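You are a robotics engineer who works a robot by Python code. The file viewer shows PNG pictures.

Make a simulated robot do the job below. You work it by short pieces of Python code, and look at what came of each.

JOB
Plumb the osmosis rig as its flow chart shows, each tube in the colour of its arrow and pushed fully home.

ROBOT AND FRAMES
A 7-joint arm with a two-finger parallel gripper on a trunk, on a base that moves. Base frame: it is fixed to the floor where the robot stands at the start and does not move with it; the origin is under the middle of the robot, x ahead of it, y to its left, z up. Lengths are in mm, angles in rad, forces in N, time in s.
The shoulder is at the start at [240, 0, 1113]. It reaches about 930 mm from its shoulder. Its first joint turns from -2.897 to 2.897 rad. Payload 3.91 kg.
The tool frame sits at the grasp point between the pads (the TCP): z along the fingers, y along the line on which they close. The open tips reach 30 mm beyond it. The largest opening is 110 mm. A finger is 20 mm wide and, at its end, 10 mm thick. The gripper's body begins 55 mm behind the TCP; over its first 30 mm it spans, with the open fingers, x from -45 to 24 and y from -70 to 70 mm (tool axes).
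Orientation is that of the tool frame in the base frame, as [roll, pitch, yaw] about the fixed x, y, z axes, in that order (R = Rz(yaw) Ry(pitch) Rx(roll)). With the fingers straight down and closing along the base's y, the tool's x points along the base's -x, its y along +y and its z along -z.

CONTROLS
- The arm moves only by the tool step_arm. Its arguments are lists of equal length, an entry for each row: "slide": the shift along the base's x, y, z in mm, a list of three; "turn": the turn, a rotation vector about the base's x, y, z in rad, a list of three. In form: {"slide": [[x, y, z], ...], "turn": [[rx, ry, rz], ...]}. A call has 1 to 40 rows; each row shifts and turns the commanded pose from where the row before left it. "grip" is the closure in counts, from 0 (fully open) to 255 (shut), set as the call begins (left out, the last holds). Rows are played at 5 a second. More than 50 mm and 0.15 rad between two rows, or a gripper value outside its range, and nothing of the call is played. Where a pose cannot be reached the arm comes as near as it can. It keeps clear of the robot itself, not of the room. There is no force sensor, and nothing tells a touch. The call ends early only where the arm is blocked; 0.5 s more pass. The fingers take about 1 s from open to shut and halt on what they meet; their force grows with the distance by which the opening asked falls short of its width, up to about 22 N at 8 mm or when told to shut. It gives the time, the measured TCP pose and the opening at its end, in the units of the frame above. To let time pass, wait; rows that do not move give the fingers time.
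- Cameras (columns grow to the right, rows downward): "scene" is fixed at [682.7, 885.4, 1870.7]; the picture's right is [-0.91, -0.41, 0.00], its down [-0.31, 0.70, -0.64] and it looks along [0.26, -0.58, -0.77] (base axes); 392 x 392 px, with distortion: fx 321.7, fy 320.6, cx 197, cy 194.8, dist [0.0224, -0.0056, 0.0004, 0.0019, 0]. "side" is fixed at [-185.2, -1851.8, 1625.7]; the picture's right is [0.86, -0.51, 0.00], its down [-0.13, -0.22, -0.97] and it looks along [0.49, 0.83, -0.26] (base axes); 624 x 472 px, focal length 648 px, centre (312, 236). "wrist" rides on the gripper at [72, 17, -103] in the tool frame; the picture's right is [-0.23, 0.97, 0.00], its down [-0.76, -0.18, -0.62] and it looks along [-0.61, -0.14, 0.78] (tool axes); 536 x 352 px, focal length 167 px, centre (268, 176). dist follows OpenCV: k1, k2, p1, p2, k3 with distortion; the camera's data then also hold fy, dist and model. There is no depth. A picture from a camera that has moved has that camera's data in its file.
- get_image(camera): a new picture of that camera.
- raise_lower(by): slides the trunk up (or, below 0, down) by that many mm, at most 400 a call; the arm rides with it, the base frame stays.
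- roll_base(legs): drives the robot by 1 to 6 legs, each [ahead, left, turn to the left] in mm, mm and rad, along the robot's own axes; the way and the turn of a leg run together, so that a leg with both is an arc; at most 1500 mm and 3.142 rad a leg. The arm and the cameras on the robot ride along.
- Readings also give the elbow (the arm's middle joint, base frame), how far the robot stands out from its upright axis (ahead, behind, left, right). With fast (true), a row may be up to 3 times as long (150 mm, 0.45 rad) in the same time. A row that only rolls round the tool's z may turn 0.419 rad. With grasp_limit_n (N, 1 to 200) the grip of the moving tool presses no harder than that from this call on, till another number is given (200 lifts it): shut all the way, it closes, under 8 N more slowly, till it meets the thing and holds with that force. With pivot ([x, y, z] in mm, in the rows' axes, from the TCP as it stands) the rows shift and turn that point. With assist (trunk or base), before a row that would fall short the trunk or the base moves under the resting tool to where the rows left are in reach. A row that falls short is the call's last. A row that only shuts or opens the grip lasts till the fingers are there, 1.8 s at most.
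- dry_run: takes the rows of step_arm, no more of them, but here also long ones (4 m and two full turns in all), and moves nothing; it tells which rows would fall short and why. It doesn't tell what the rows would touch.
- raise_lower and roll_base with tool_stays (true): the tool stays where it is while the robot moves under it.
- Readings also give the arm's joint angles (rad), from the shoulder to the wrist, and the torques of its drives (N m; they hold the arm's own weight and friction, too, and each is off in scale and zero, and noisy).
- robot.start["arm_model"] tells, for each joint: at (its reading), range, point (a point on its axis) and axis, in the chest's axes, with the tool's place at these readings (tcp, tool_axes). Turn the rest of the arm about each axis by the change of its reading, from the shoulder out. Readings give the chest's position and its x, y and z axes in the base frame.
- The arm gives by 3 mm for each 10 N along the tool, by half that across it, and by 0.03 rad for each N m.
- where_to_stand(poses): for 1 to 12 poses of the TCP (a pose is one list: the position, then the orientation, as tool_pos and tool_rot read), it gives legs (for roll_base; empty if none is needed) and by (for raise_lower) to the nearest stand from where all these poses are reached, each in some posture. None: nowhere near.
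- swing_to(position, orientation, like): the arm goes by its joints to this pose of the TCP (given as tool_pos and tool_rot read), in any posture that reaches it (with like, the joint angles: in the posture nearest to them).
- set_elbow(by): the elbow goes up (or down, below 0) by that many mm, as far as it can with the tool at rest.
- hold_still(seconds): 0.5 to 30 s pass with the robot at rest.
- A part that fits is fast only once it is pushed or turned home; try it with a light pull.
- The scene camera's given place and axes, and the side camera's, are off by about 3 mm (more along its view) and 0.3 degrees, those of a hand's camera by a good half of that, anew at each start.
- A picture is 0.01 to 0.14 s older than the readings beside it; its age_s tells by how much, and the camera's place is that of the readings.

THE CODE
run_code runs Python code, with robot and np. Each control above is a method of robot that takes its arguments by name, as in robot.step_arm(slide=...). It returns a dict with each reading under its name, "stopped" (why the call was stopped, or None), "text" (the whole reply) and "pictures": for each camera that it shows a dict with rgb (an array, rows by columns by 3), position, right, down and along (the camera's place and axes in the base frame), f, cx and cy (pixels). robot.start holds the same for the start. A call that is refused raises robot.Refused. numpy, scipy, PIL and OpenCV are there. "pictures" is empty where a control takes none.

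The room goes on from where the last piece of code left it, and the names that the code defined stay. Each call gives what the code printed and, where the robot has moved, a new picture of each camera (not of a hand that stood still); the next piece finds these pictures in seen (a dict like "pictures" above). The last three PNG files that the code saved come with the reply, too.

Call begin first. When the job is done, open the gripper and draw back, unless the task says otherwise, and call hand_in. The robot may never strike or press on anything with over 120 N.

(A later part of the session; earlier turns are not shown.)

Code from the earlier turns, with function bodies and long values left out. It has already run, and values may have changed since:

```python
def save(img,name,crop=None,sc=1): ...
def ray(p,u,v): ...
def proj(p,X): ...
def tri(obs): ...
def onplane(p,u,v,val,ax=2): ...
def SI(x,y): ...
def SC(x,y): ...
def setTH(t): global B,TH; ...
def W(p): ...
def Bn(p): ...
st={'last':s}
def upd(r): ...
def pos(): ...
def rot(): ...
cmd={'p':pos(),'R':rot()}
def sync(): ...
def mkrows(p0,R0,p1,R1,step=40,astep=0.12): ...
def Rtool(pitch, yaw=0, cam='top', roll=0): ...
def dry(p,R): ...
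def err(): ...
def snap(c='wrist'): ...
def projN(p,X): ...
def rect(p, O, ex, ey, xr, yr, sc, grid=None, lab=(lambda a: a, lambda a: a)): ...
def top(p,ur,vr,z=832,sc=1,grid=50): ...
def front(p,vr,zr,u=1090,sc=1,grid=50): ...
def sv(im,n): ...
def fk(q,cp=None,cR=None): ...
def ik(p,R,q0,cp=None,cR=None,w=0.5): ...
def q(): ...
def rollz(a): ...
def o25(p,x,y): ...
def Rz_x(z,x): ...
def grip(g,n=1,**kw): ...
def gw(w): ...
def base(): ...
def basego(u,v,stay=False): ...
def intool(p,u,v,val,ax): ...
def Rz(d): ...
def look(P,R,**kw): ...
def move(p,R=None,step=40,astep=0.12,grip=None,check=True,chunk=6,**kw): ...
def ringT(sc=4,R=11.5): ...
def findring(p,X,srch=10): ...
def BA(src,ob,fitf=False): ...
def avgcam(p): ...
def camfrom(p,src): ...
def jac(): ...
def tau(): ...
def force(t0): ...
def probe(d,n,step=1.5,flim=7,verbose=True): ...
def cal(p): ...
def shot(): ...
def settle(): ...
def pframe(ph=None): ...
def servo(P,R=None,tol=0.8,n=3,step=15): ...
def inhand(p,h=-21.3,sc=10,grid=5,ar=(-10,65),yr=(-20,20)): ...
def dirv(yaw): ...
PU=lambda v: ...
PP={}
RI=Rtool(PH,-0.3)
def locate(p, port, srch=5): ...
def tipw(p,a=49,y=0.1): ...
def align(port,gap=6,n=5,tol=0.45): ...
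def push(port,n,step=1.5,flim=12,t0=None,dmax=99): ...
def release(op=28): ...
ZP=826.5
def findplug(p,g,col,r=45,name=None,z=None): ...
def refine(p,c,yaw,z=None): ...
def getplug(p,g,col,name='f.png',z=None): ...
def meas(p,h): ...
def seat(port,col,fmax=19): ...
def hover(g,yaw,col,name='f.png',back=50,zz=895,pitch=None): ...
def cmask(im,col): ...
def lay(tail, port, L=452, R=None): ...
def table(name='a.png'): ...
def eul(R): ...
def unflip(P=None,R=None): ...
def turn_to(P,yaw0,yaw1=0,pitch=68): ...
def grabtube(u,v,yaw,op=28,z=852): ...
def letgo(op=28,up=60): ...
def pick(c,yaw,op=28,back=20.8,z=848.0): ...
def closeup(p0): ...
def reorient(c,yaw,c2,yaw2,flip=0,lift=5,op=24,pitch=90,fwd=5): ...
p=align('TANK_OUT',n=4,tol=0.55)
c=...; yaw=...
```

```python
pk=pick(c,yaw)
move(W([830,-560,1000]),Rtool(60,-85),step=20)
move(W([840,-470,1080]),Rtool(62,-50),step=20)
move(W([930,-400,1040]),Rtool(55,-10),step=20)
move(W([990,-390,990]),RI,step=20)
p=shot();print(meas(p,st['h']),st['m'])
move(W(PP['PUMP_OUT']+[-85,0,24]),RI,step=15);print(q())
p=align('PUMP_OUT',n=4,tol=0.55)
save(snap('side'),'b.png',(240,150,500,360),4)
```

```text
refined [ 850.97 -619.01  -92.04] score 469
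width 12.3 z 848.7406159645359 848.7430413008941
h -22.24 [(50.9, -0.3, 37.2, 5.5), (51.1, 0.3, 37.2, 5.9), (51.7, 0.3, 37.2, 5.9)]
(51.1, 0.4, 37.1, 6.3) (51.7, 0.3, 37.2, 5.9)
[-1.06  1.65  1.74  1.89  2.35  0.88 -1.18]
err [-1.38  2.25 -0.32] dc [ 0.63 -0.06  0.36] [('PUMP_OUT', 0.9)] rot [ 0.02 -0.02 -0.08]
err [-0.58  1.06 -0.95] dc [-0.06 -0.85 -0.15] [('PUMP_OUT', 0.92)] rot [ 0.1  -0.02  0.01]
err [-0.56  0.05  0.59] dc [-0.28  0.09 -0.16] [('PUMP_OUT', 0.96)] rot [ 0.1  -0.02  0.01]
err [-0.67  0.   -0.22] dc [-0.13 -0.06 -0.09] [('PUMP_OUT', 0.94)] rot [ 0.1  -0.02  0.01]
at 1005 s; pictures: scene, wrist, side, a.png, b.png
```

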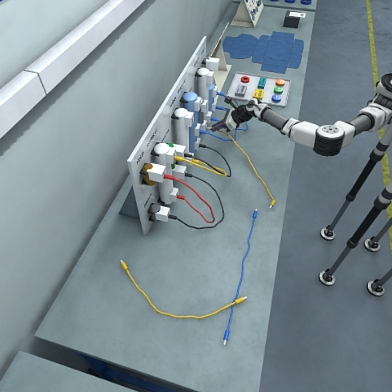

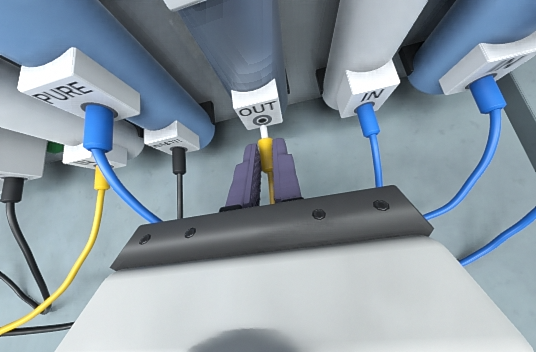

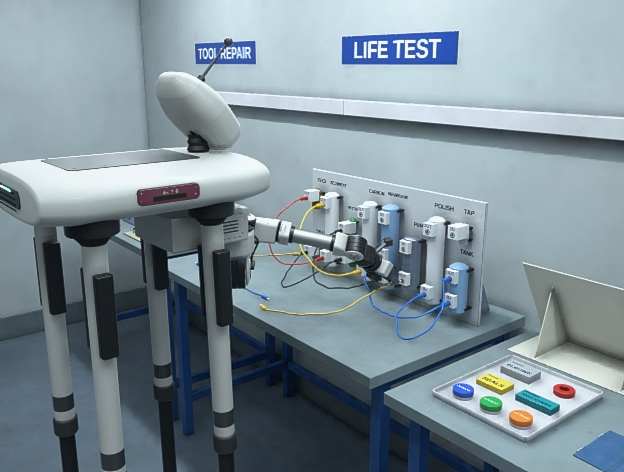

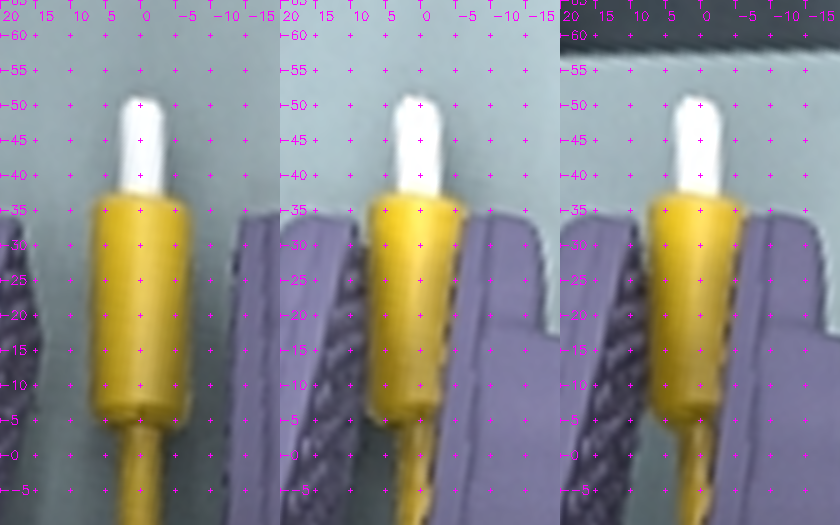

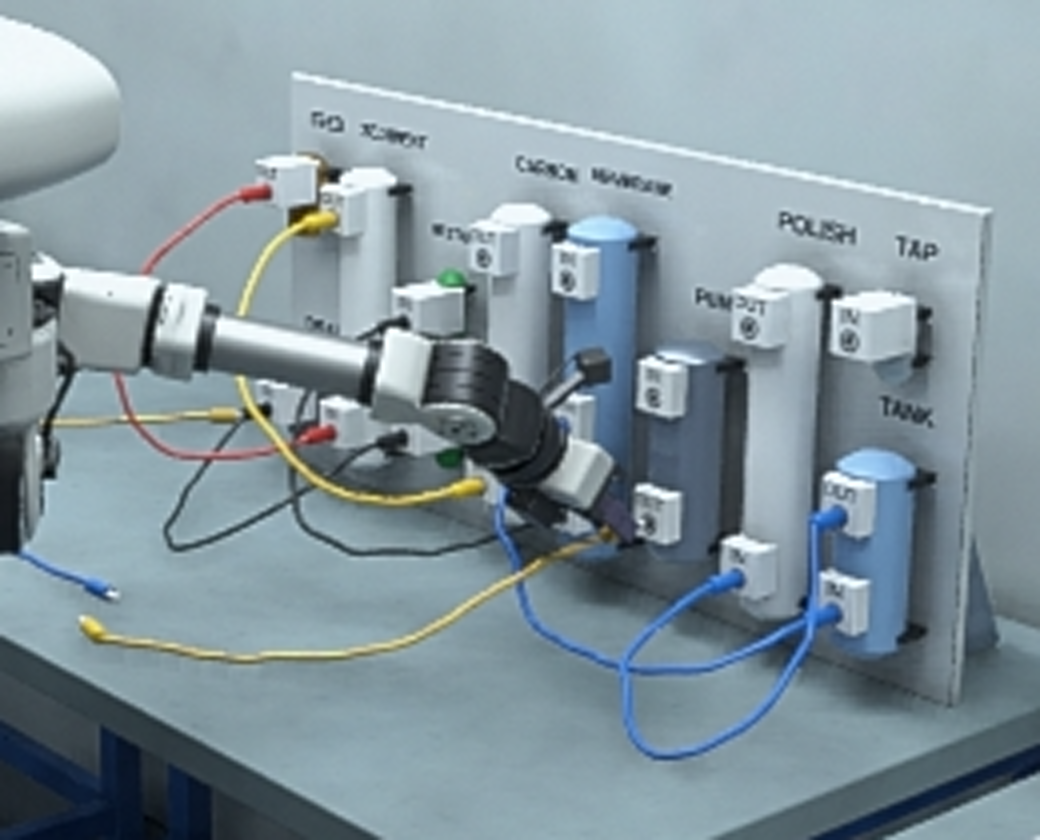

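```python
st['a']=49.9
if seat('PUMP_OUT','yellow'):
    move(W([870,-390,1120]),Rtool(60,0))
    basego(70,-280)
    move(W([740,-190,1000]),Rtool(72,75));settle();p=shot();print(q())
    sv(top(p,(650,900),(-260,20),z=ZP,sc=3,grid=20),'a.png')
```

```text
-5.3/2 -3.0/-0 0.5/2 2.0/-1 2.7/2 4.8/4 6.3/6 9.9/4 10.4/7 10.7/9 11.5/12 14.2/12 15.8/12 16.4/16 16.5/19 16.9/24
in: depth 16.7 [16.91 -0.18 -1.81] [23.62  0.35  0.91]
16.3/14 16.7/5 16.3/2 16.5/-1 16.8/-5
HOME PUMP_OUT
[-1.14  1.87  1.52  2.1   1.53  1.66 -2.26]
at 1028 s; pictures: scene, wrist, side, b.png, a.png
```

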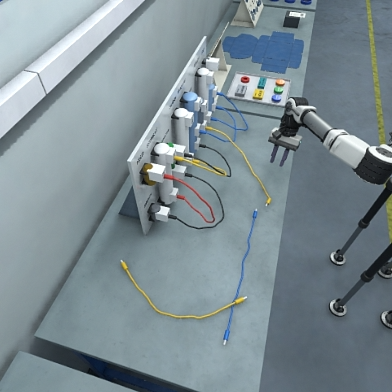

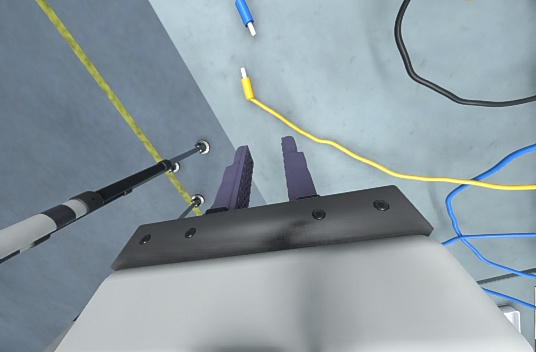

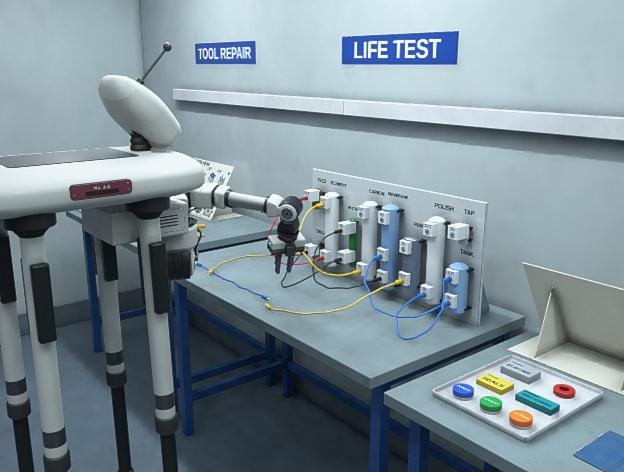

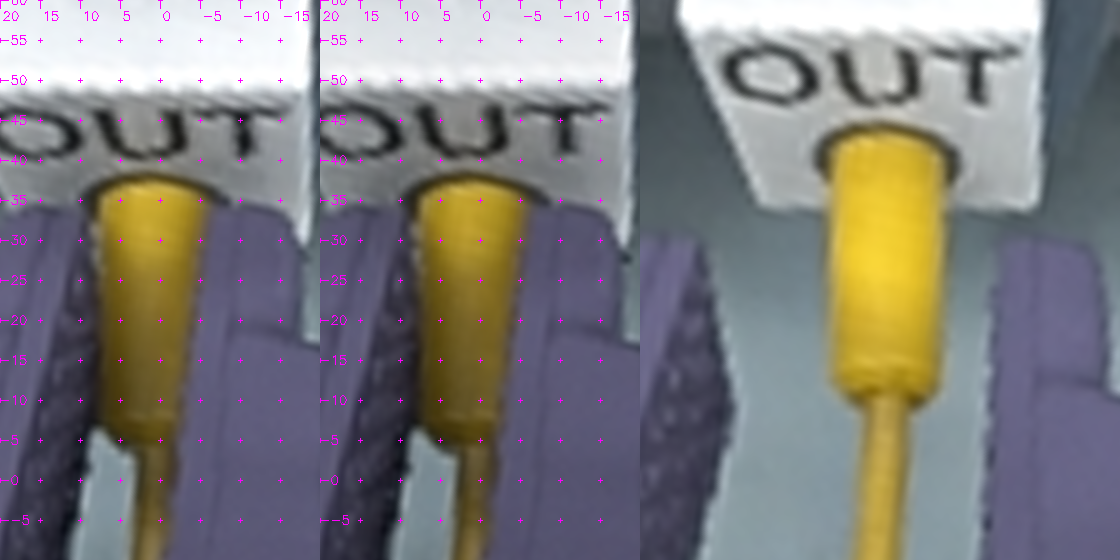

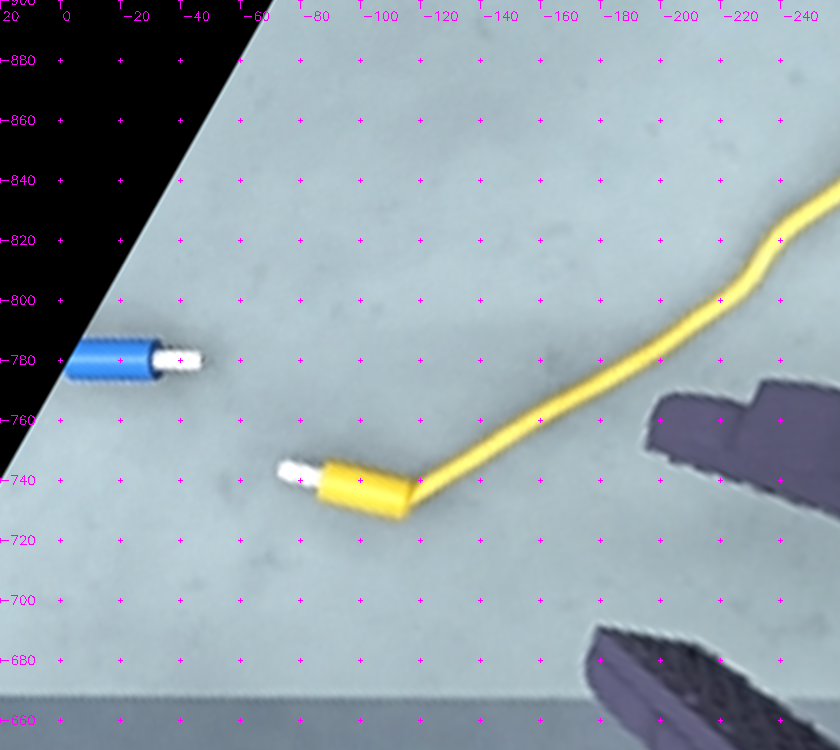

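```python
c,yaw=hover((737,-101),77,'yellow',pitch=50)
pk=pick(c,yaw);print(q())
move(W([780,-200,980]),Rtool(50,60),step=20)
move(W([820,-270,1090]),Rtool(48,10),step=20)
basego(140,-280,True)
move(W([900,-280,1140]),RI,step=20)
p=shot();print(meas(p,st['h']),st['m'])
move(W(PP['MEM_IN']+[-85,0,24]),RI,step=20);print(q())
p=align('MEM_IN',n=4,tol=0.55)
seat('MEM_IN','yellow')
```

```text
plug [ 737.3  -102.48] yaw 76.6 area 480
refined [ 737.35 -101.53   76.21] score 457
refined [ 737.79 -101.57   76.47] score 468
width 12.6 z 847.9677378365839 847.9159149156026
h -21.44 [(49.9, 2.15, 36.5, 5.8), (50.1, 0.5, 36.7, 5.7), (50.3, 0.45, 36.6, 6.0)]
[-0.96  1.87  2.04  2.18  2.08  1.75 -2.57]
(50.3, 0.5, 36.4, 6.5) (50.3, 0.45, 36.6, 6.0)
[-0.95  1.86  1.4   1.84  1.98  1.15 -1.05]
err [ 0.12 -0.16  1.21] dc [0.42 0.06 0.21] [('CAR_OUT', 0.96), ('MEM_IN', 0.97), ('PUMP_IN', 0.86)] rot [0.17 0.09 0.16]
err [-1.3   0.28  0.94] dc [ 0.85 -0.09  0.54] [('CAR_OUT', 0.94), ('MEM_IN', 0.95), ('PUMP_IN', 0.87)] rot [0.06 0.15 0.14]
err [-0.08 -0.43 -0.21] dc [ 0.81 -0.01  0.53] [('CAR_OUT', 0.95), ('MEM_IN', 0.97), ('PUMP_IN', 0.87)] rot [0.13 0.15 0.11]
-3.7/1 -3.0/1 0.5/1 2.3/2 2.8/3 5.3/4 5.9/5 8.7/3 9.6/6 10.6/8 11.9/11 14.5/10 15.6/14 16.0/15 16.1/20
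in: depth 16.0 [16.13  0.22 -0.97] [20.1  -0.43  2.58]
16.2/11 16.2/6 15.9/0 15.9/-1 16.1/-4 16.2/-8
HOME MEM_IN
at 1062 s; pictures: scene, wrist, side, f.png, a.png, b.png
```

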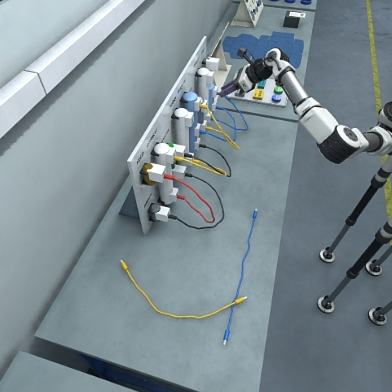

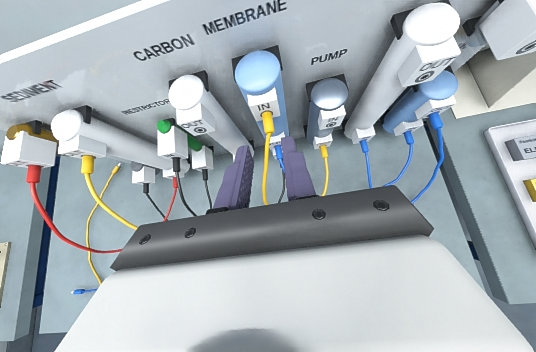

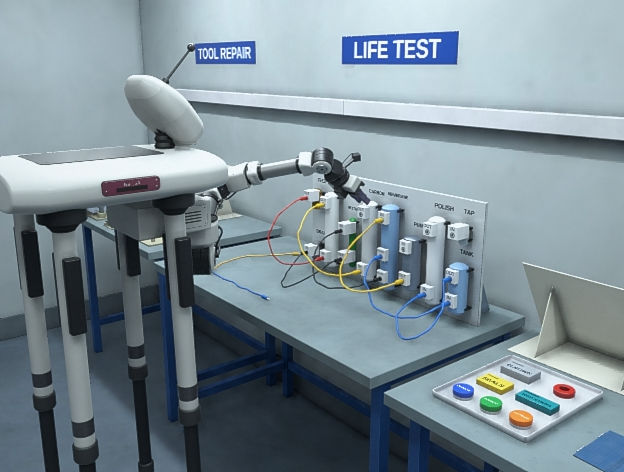

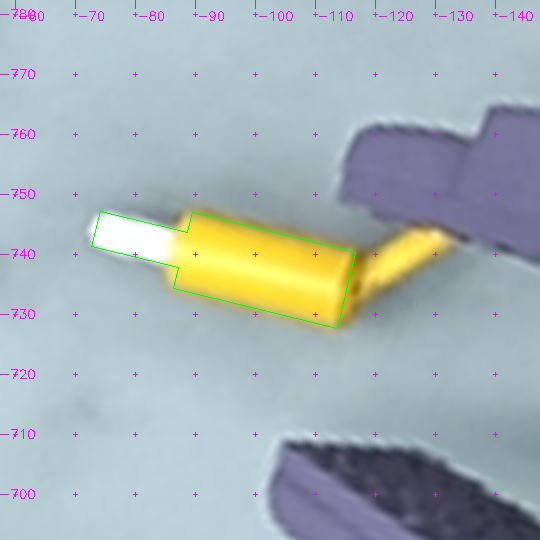

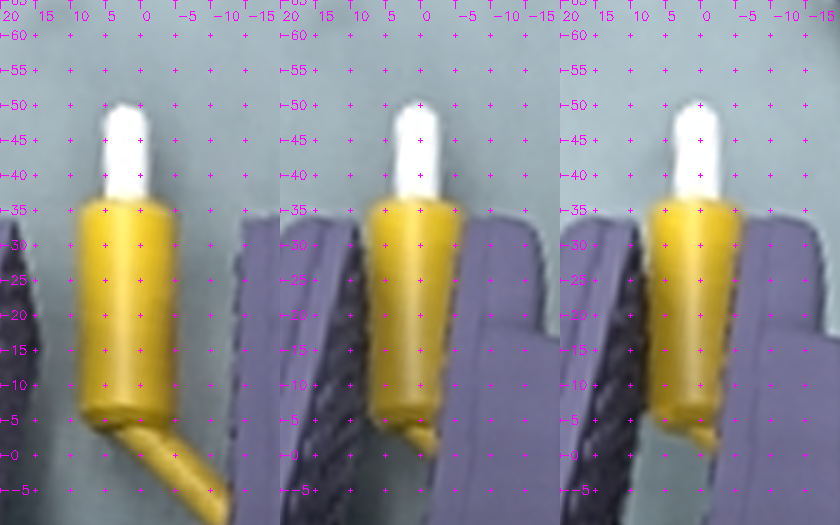

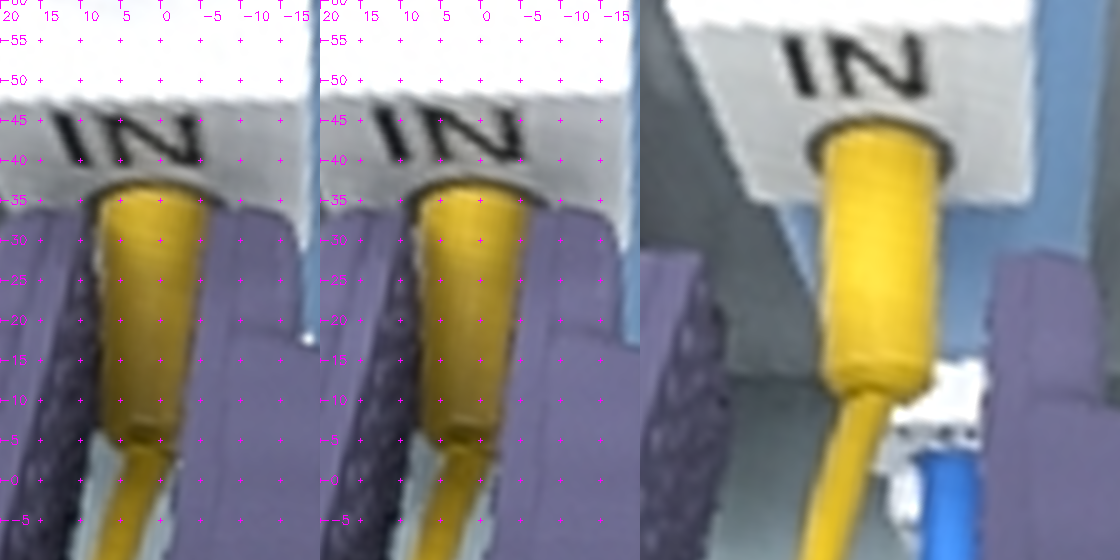

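```python
move(W([850,-280,1250]),Rtool(55,0))
basego(140,300)
basego(230,330)
move(W([1100,400,1020]),Rtool(52,-35))
c,yaw=hover((1196,338),-40,'yellow');print(q())
pk=pick(c,yaw)
```

```text
elbow raised [629.5, 682.0, 1124.2] [-0.89  1.59  1.83  1.39  1.2   0.58  0.41]
plug [1191.53  338.18] yaw -40.4 area 481
refined [1191.91  337.74  -40.06] score 526
[-0.89  1.59  1.82  1.39  1.2   0.58  0.41]
refined [1193.25  337.67  -39.93] score 526
width 12.4 z 848.1649486730979 848.0625661798733
h -21.61 [(50.4, -0.85, 37.3, 5.6), (50.5, 0.05, 37.0, 5.8), (50.6, 0.05, 36.9, 6.0)]
at 1083 s; pictures: scene, wrist, side, f.png, a.png
```

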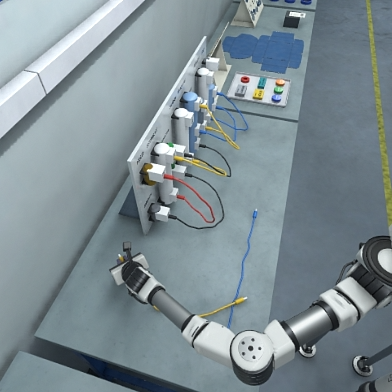

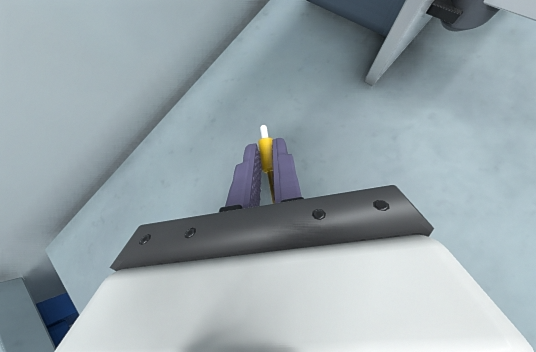

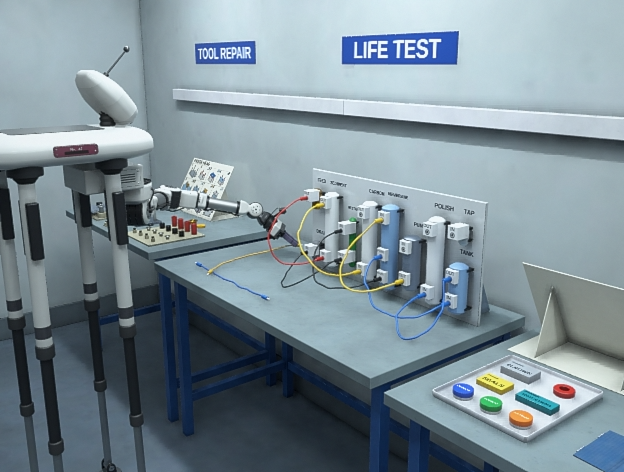

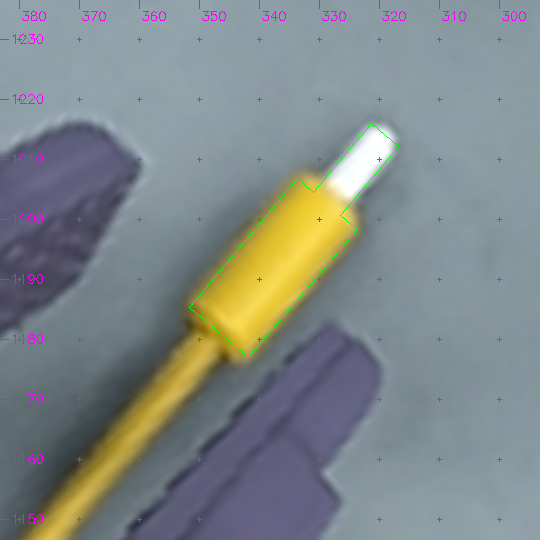

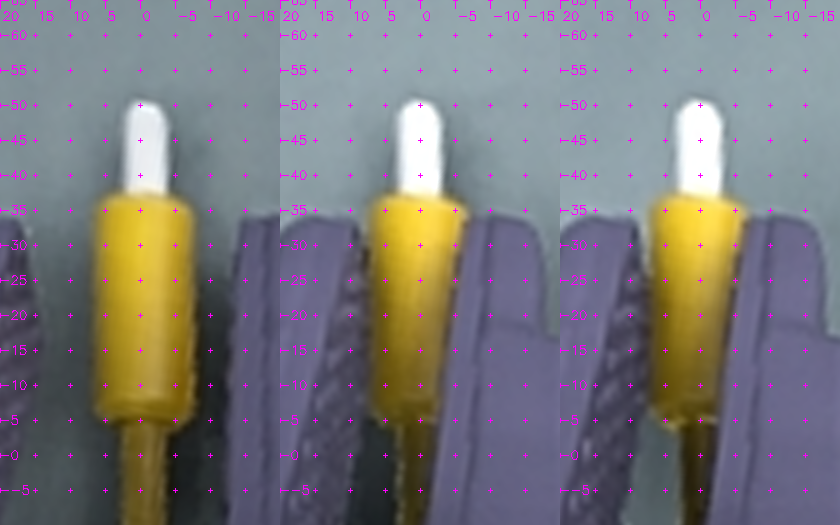

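```python
move(W([1120,370,1060]),Rtool(55,-25),step=25)
move(W([980,370,1250]),Rtool(50,0),step=25)
move(W([860,360,1385]),RI,step=25);print(q())
basego(190,330)
upd(robot.hold_still(seconds=2))
basego(190,-180)
basego(140,-250,True)
move(W([860,-90,1385]),RI,step=20);upd(robot.hold_still(seconds=4))
save(snap('side'),'b.png',(130,50,500,380),3)
for P in ([860,-90,1335],[865,-170,1280],[880,-280,1200],[905,-380,1120],[950,-395,1070]):
    move(W(P),RI,step=20)
p=shot();print(meas(p,st['h']),st['m'])
move(W(PP['PUMP_IN']+[-85,0,24]),RI,step=15);print(q())
save(snap('side'),'a.png',(240,150,500,360),4)
```

```text
[-1.3   2.05  0.6   1.95  1.41  1.64 -0.91]
(50.6, 0.45, 36.9, 6.2) (50.6, 0.05, 36.9, 6.0)
[-0.61  1.78  1.56  1.83  2.2   1.26 -1.35]
at 1119 s; pictures: scene, wrist, side, b.png, a.png
```

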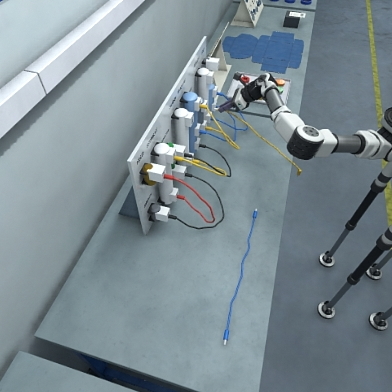

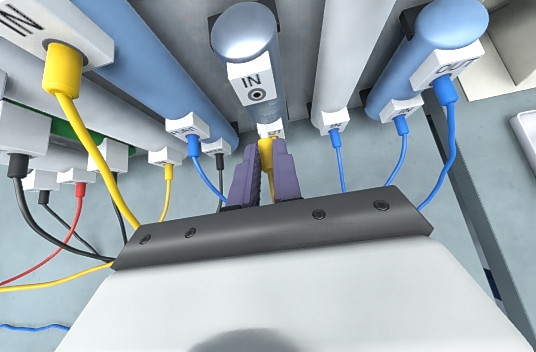

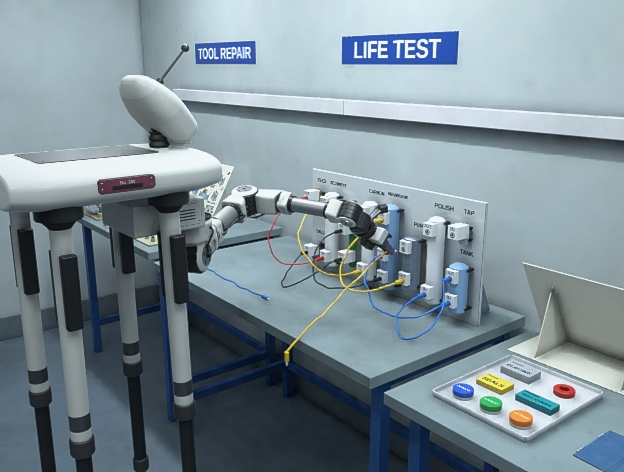

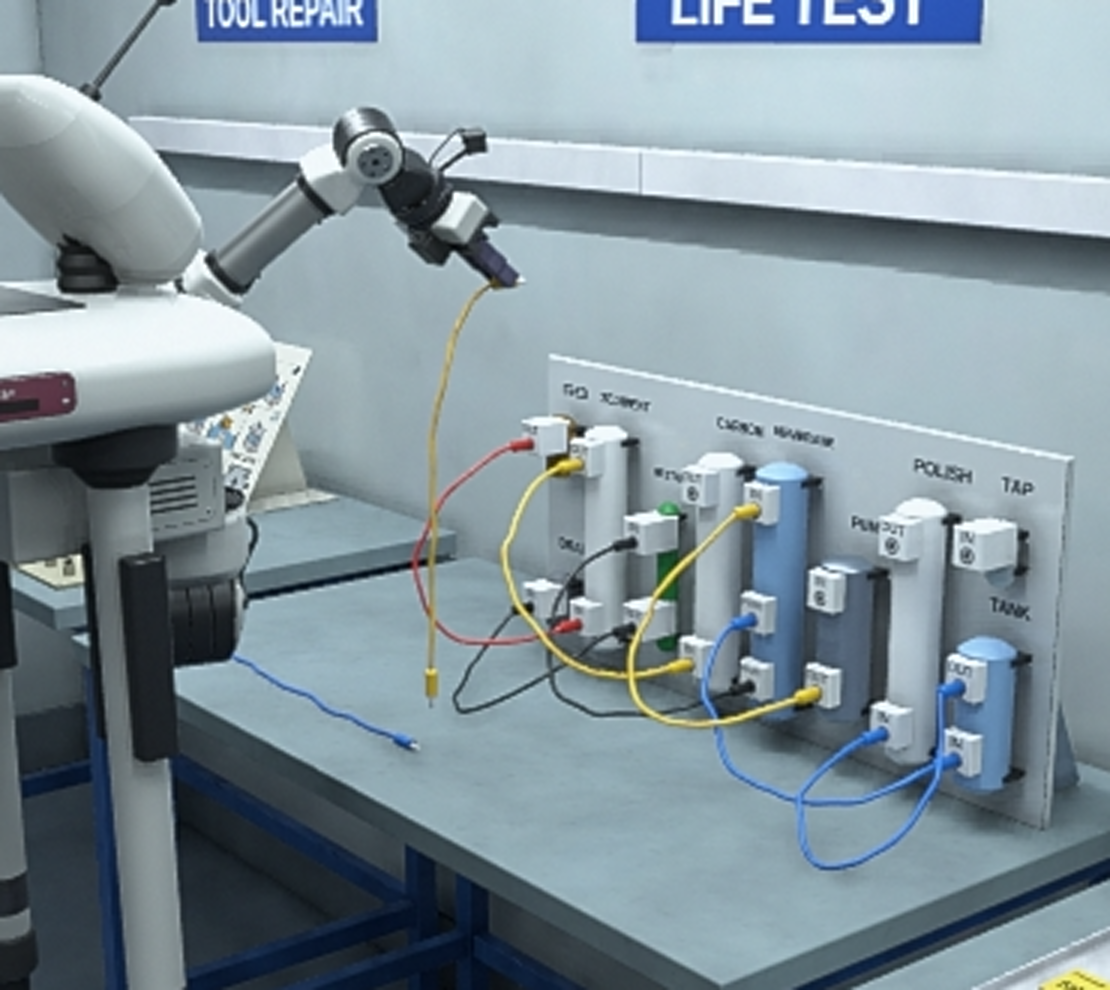

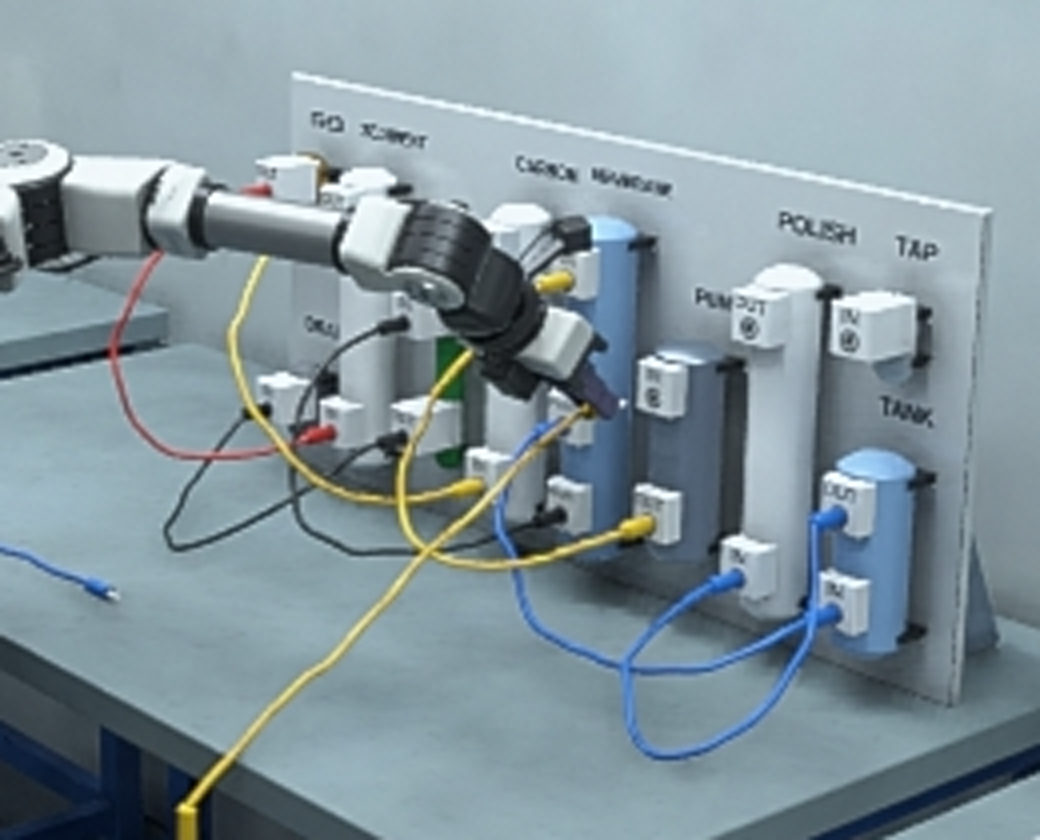

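```python
X,e=tri([(seen['scene'],299,170),(seen['side'],288,351)]);print(Bn(X),e)
p=align('PUMP_IN',n=4,tol=0.55)
print(meas(p,st['h']),st['m'])
if seat('PUMP_IN','yellow'):
    move(W([880,-420,1180]),Rtool(55,0))
    basego(60,-300)
    move(W([720,-330,1000]),Rtool(85,0));settle();p=shot();print(q())
    sv(top(p,(600,900),(-460,-180),z=823,sc=3,grid=20),'a.png')
    save(snap('side'),'c.png',(240,200,460,400),4)
```

```text
[ 632.25 -354.81  791.45] [2.2, 2.2]
err [ 0.07  0.95 -0.31] dc [ 0.53 -0.08  0.3 ] [('PUMP_IN', 0.96)] rot [0.13 0.09 0.29]
err [ 0.49 -0.14 -0.26] dc [ 0.39 -0.07  0.22] [('PUMP_IN', 0.96)] rot [0.13 0.09 0.29]
(50.2, 0.3, 36.9, 6.3) (50.6, 0.05, 36.9, 6.0)
-4.4/1 -1.3/0 -0.3/1 1.7/-0 3.6/3 4.9/3 7.0/4 8.7/5 9.6/7 10.6/10 10.8/12 14.4/9 15.8/13 15.3/16 16.4/21
in: depth 15.8 [16.35  0.43 -0.95] [20.85 -1.84  2.83]
15.6/12 15.7/6 15.7/2 15.5/-1 15.8/-5
HOME PUMP_IN
[-0.96  1.63  1.36  2.13  1.49  1.69 -1.17]
at 1143 s; pictures: scene, wrist, side, b.png, a.png, c.png
```

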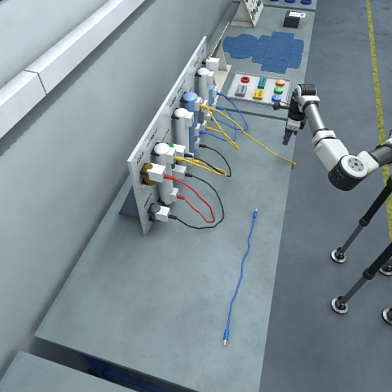

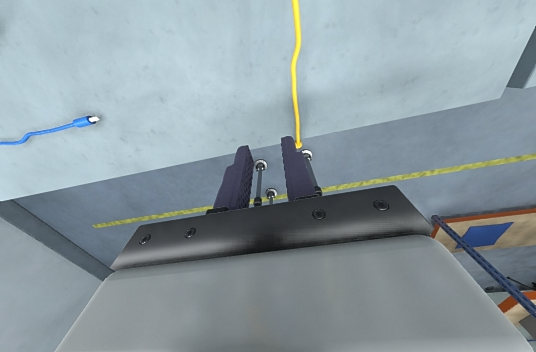

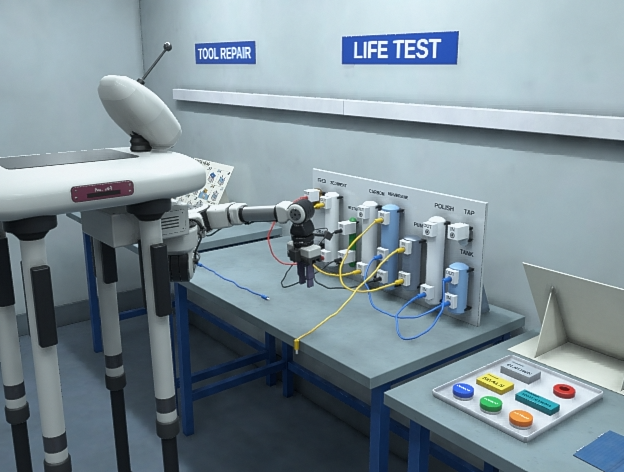

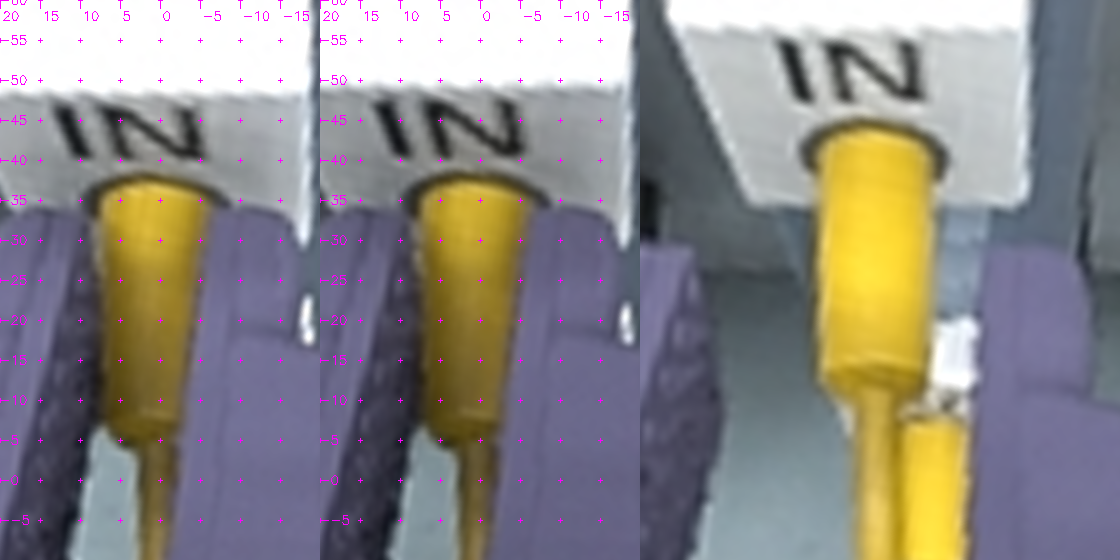

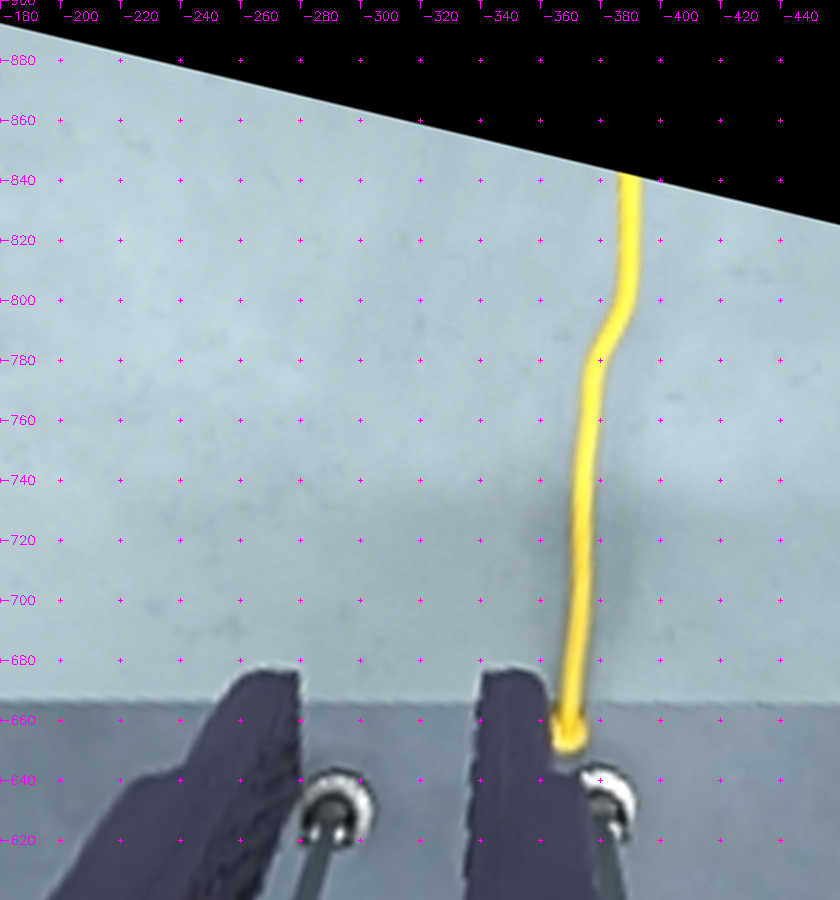

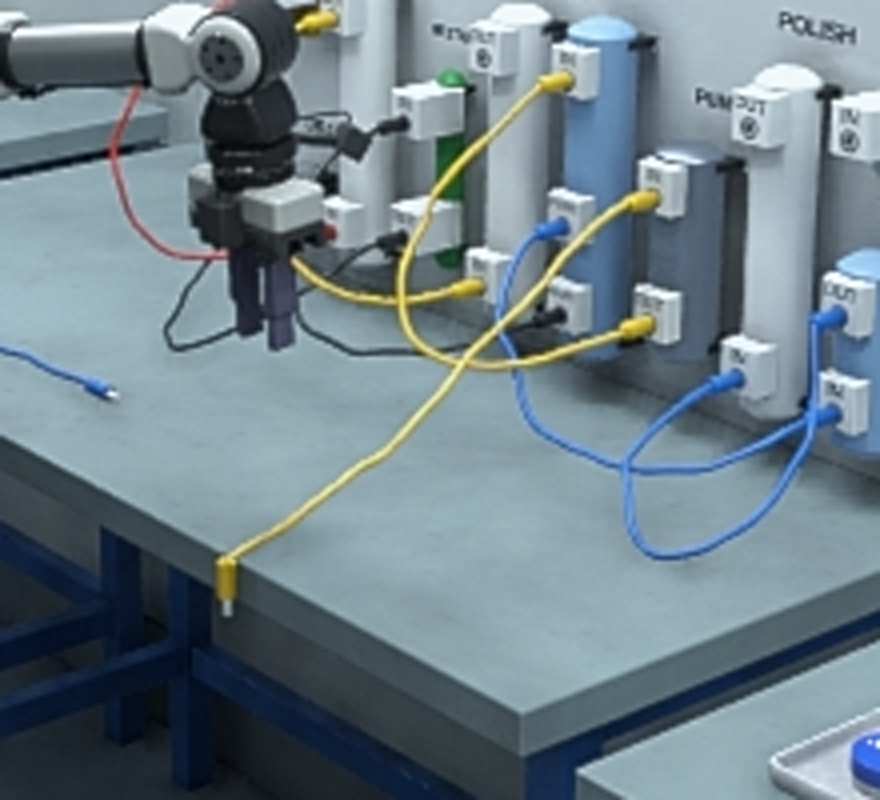

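```python
grabtube(702,-371,0,op=34)
move(cmd['p']+[0,0,60],step=15)
basego(60,-400,True)
move(W([775,-560,912]),Rtool(90,65),step=15)
move(W([778,-565,885]),step=10)
move(W([785,-530,853]),Rtool(90,75),step=8)
move(W([782,-540,853]),step=8)
letgo(28)
move(W([770,-530,960]),Rtool(85,0))
move(W([770,-540,940]),Rtool(70,-90));settle();p=shot();print(q())
sv(top(p,(650,900),(-690,-460),z=ZP,sc=4,grid=20),'a.png')
```

```text
w 5.5
[-0.77  1.45  1.44  1.9   1.49  1.43  0.46]
at 1173 s; pictures: scene, wrist, side, a.png
```

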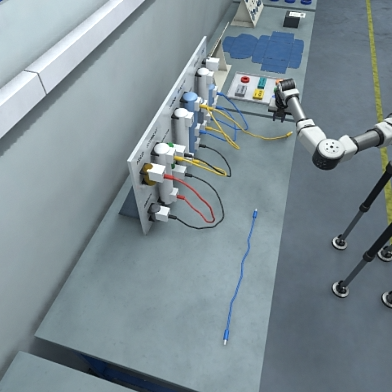

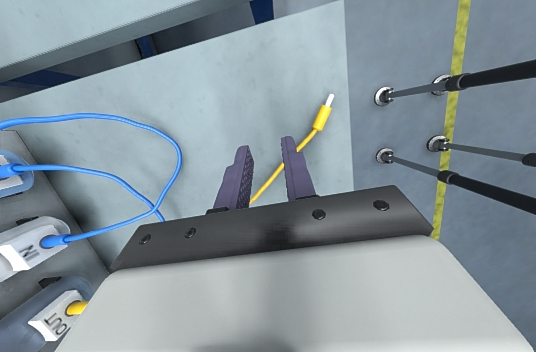

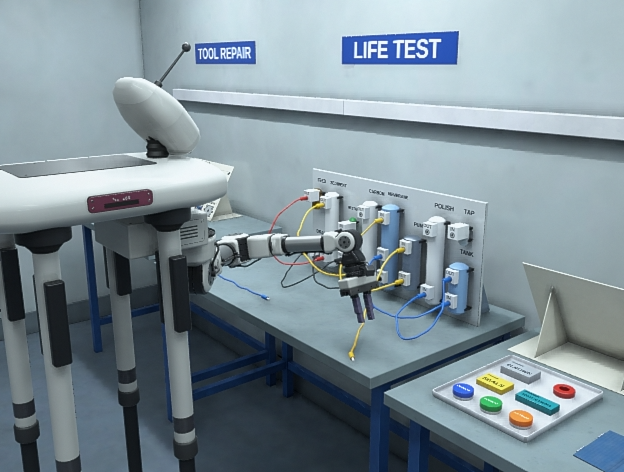

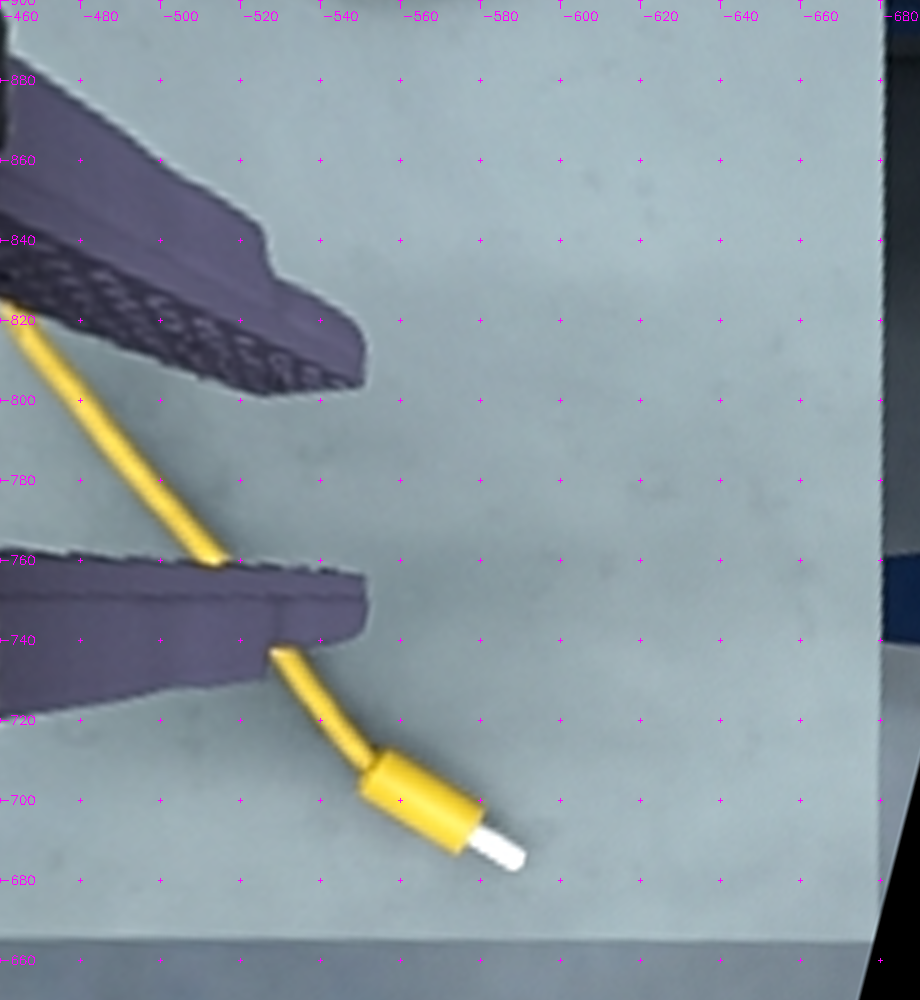

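```python
c,yaw=getplug(p,(700,-566),'yellow')
move(W([735,-510,930]),Rtool(55,yaw))
c,yaw=hover(c,yaw,'yellow',pitch=45,back=40,zz=890);print(q())
pk=pick(c,yaw)
```

```text
plug [ 700.63 -564.45] yaw -122.2 area 473
refined [ 699.54 -565.62 -121.59] score 515
elbow raised [570.3, -67.7, 1093.7] [-0.86  1.52  1.75  1.8   0.88  1.18  1.4 ]
plug [ 699.46 -564.67] yaw -122.1 area 484
refined [ 699.08 -565.25 -121.92] score 467
[-0.86  1.52  1.75  1.8   0.88  1.18  1.4 ]
refined [ 699.33 -566.15 -121.49] score 488
width 12.5 z 848.123056175652 847.6859433939945
h -21.40 [(50.3, 0.4, 36.7, 5.9), (50.0, 0.85, 36.3, 6.0), (49.9, 0.75, 36.3, 6.2)]
at 1183 s; pictures: scene, wrist, side, f.png, a.png
```

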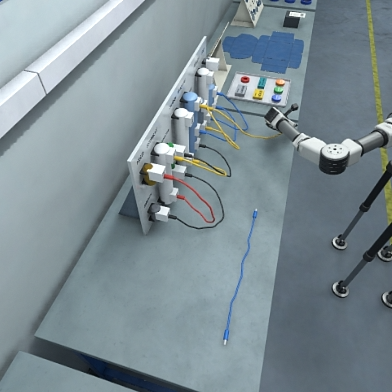

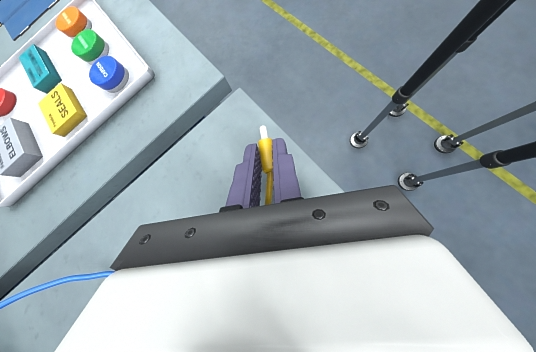

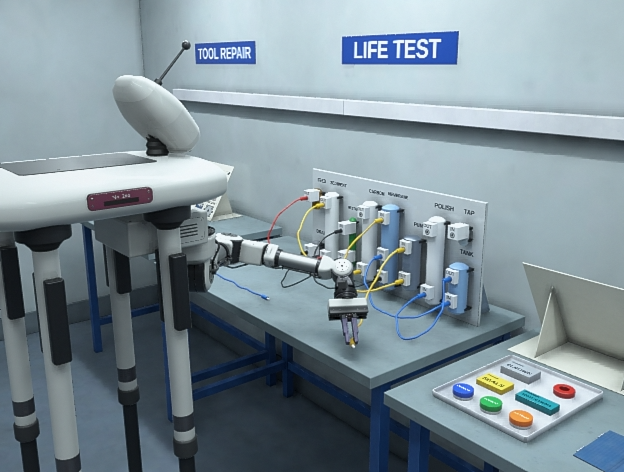

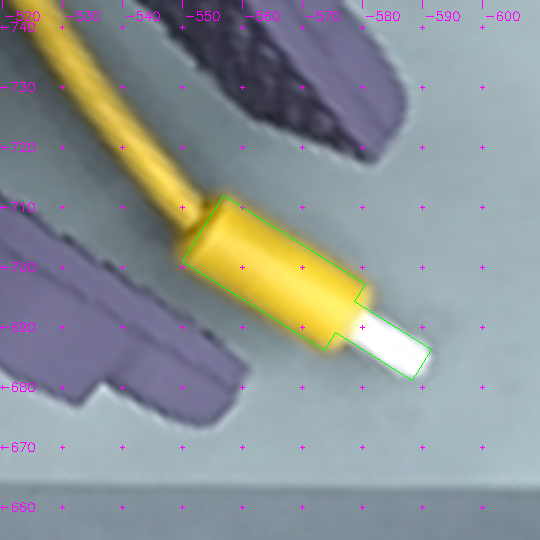

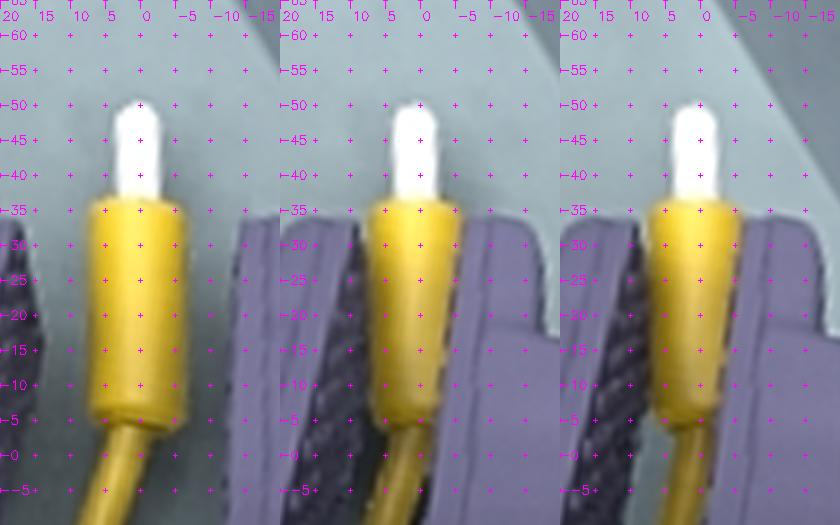

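```python
move(W([740,-530,1000]),Rtool(62,-105),step=20)
move(W([770,-470,1120]),Rtool(62,-50),step=20)
move(W([780,-330,1150]),Rtool(50,0),step=20)
basego(120,-220,True)
move(W([830,-190,1150]),RI,step=20)
move(W([920,-178,1140]),RI,step=20)
p=shot();print(meas(p,st['h']),st['m'])
move(W(PP['CAR_OUT']+[-85,0,24]),RI,step=20);print(q())
p=align('CAR_OUT',n=4,tol=0.55)
save(snap('side'),'a.png',(240,150,500,360),4)
seat('CAR_OUT','yellow')
```

```text
(49.9, 0.45, 36.1, 6.4) (49.9, 0.75, 36.3, 6.2)
[-0.97  1.71  1.31  1.78  2.02  1.2  -0.88]
err [ 1.3  -1.74 -0.71] dc [0.16 0.57 0.17] [('CAR_OUT', 0.97)] rot [-0.1   0.15  0.24]
err [ 0.83 -0.18  0.25] dc [0.53 0.48 0.38] [('CAR_OUT', 0.97)] rot [-0.1   0.15  0.24]
-5.3/-0 -2.5/-1 0.2/-1 1.4/-1 2.2/1 4.9/1 4.7/3 8.2/2 9.1/4 10.2/6 11.8/9 14.8/8 15.2/10 15.1/16 16.1/17 18.4/19 18.8/22
in: depth 18.6 [18.83 -0.29 -0.14] [22.28 -1.88  4.39]
18.7/11 18.5/7 18.7/2 19.3/-2 19.5/-6
HOME CAR_OUT
at 1217 s; pictures: scene, wrist, side, a.png, b.png
```

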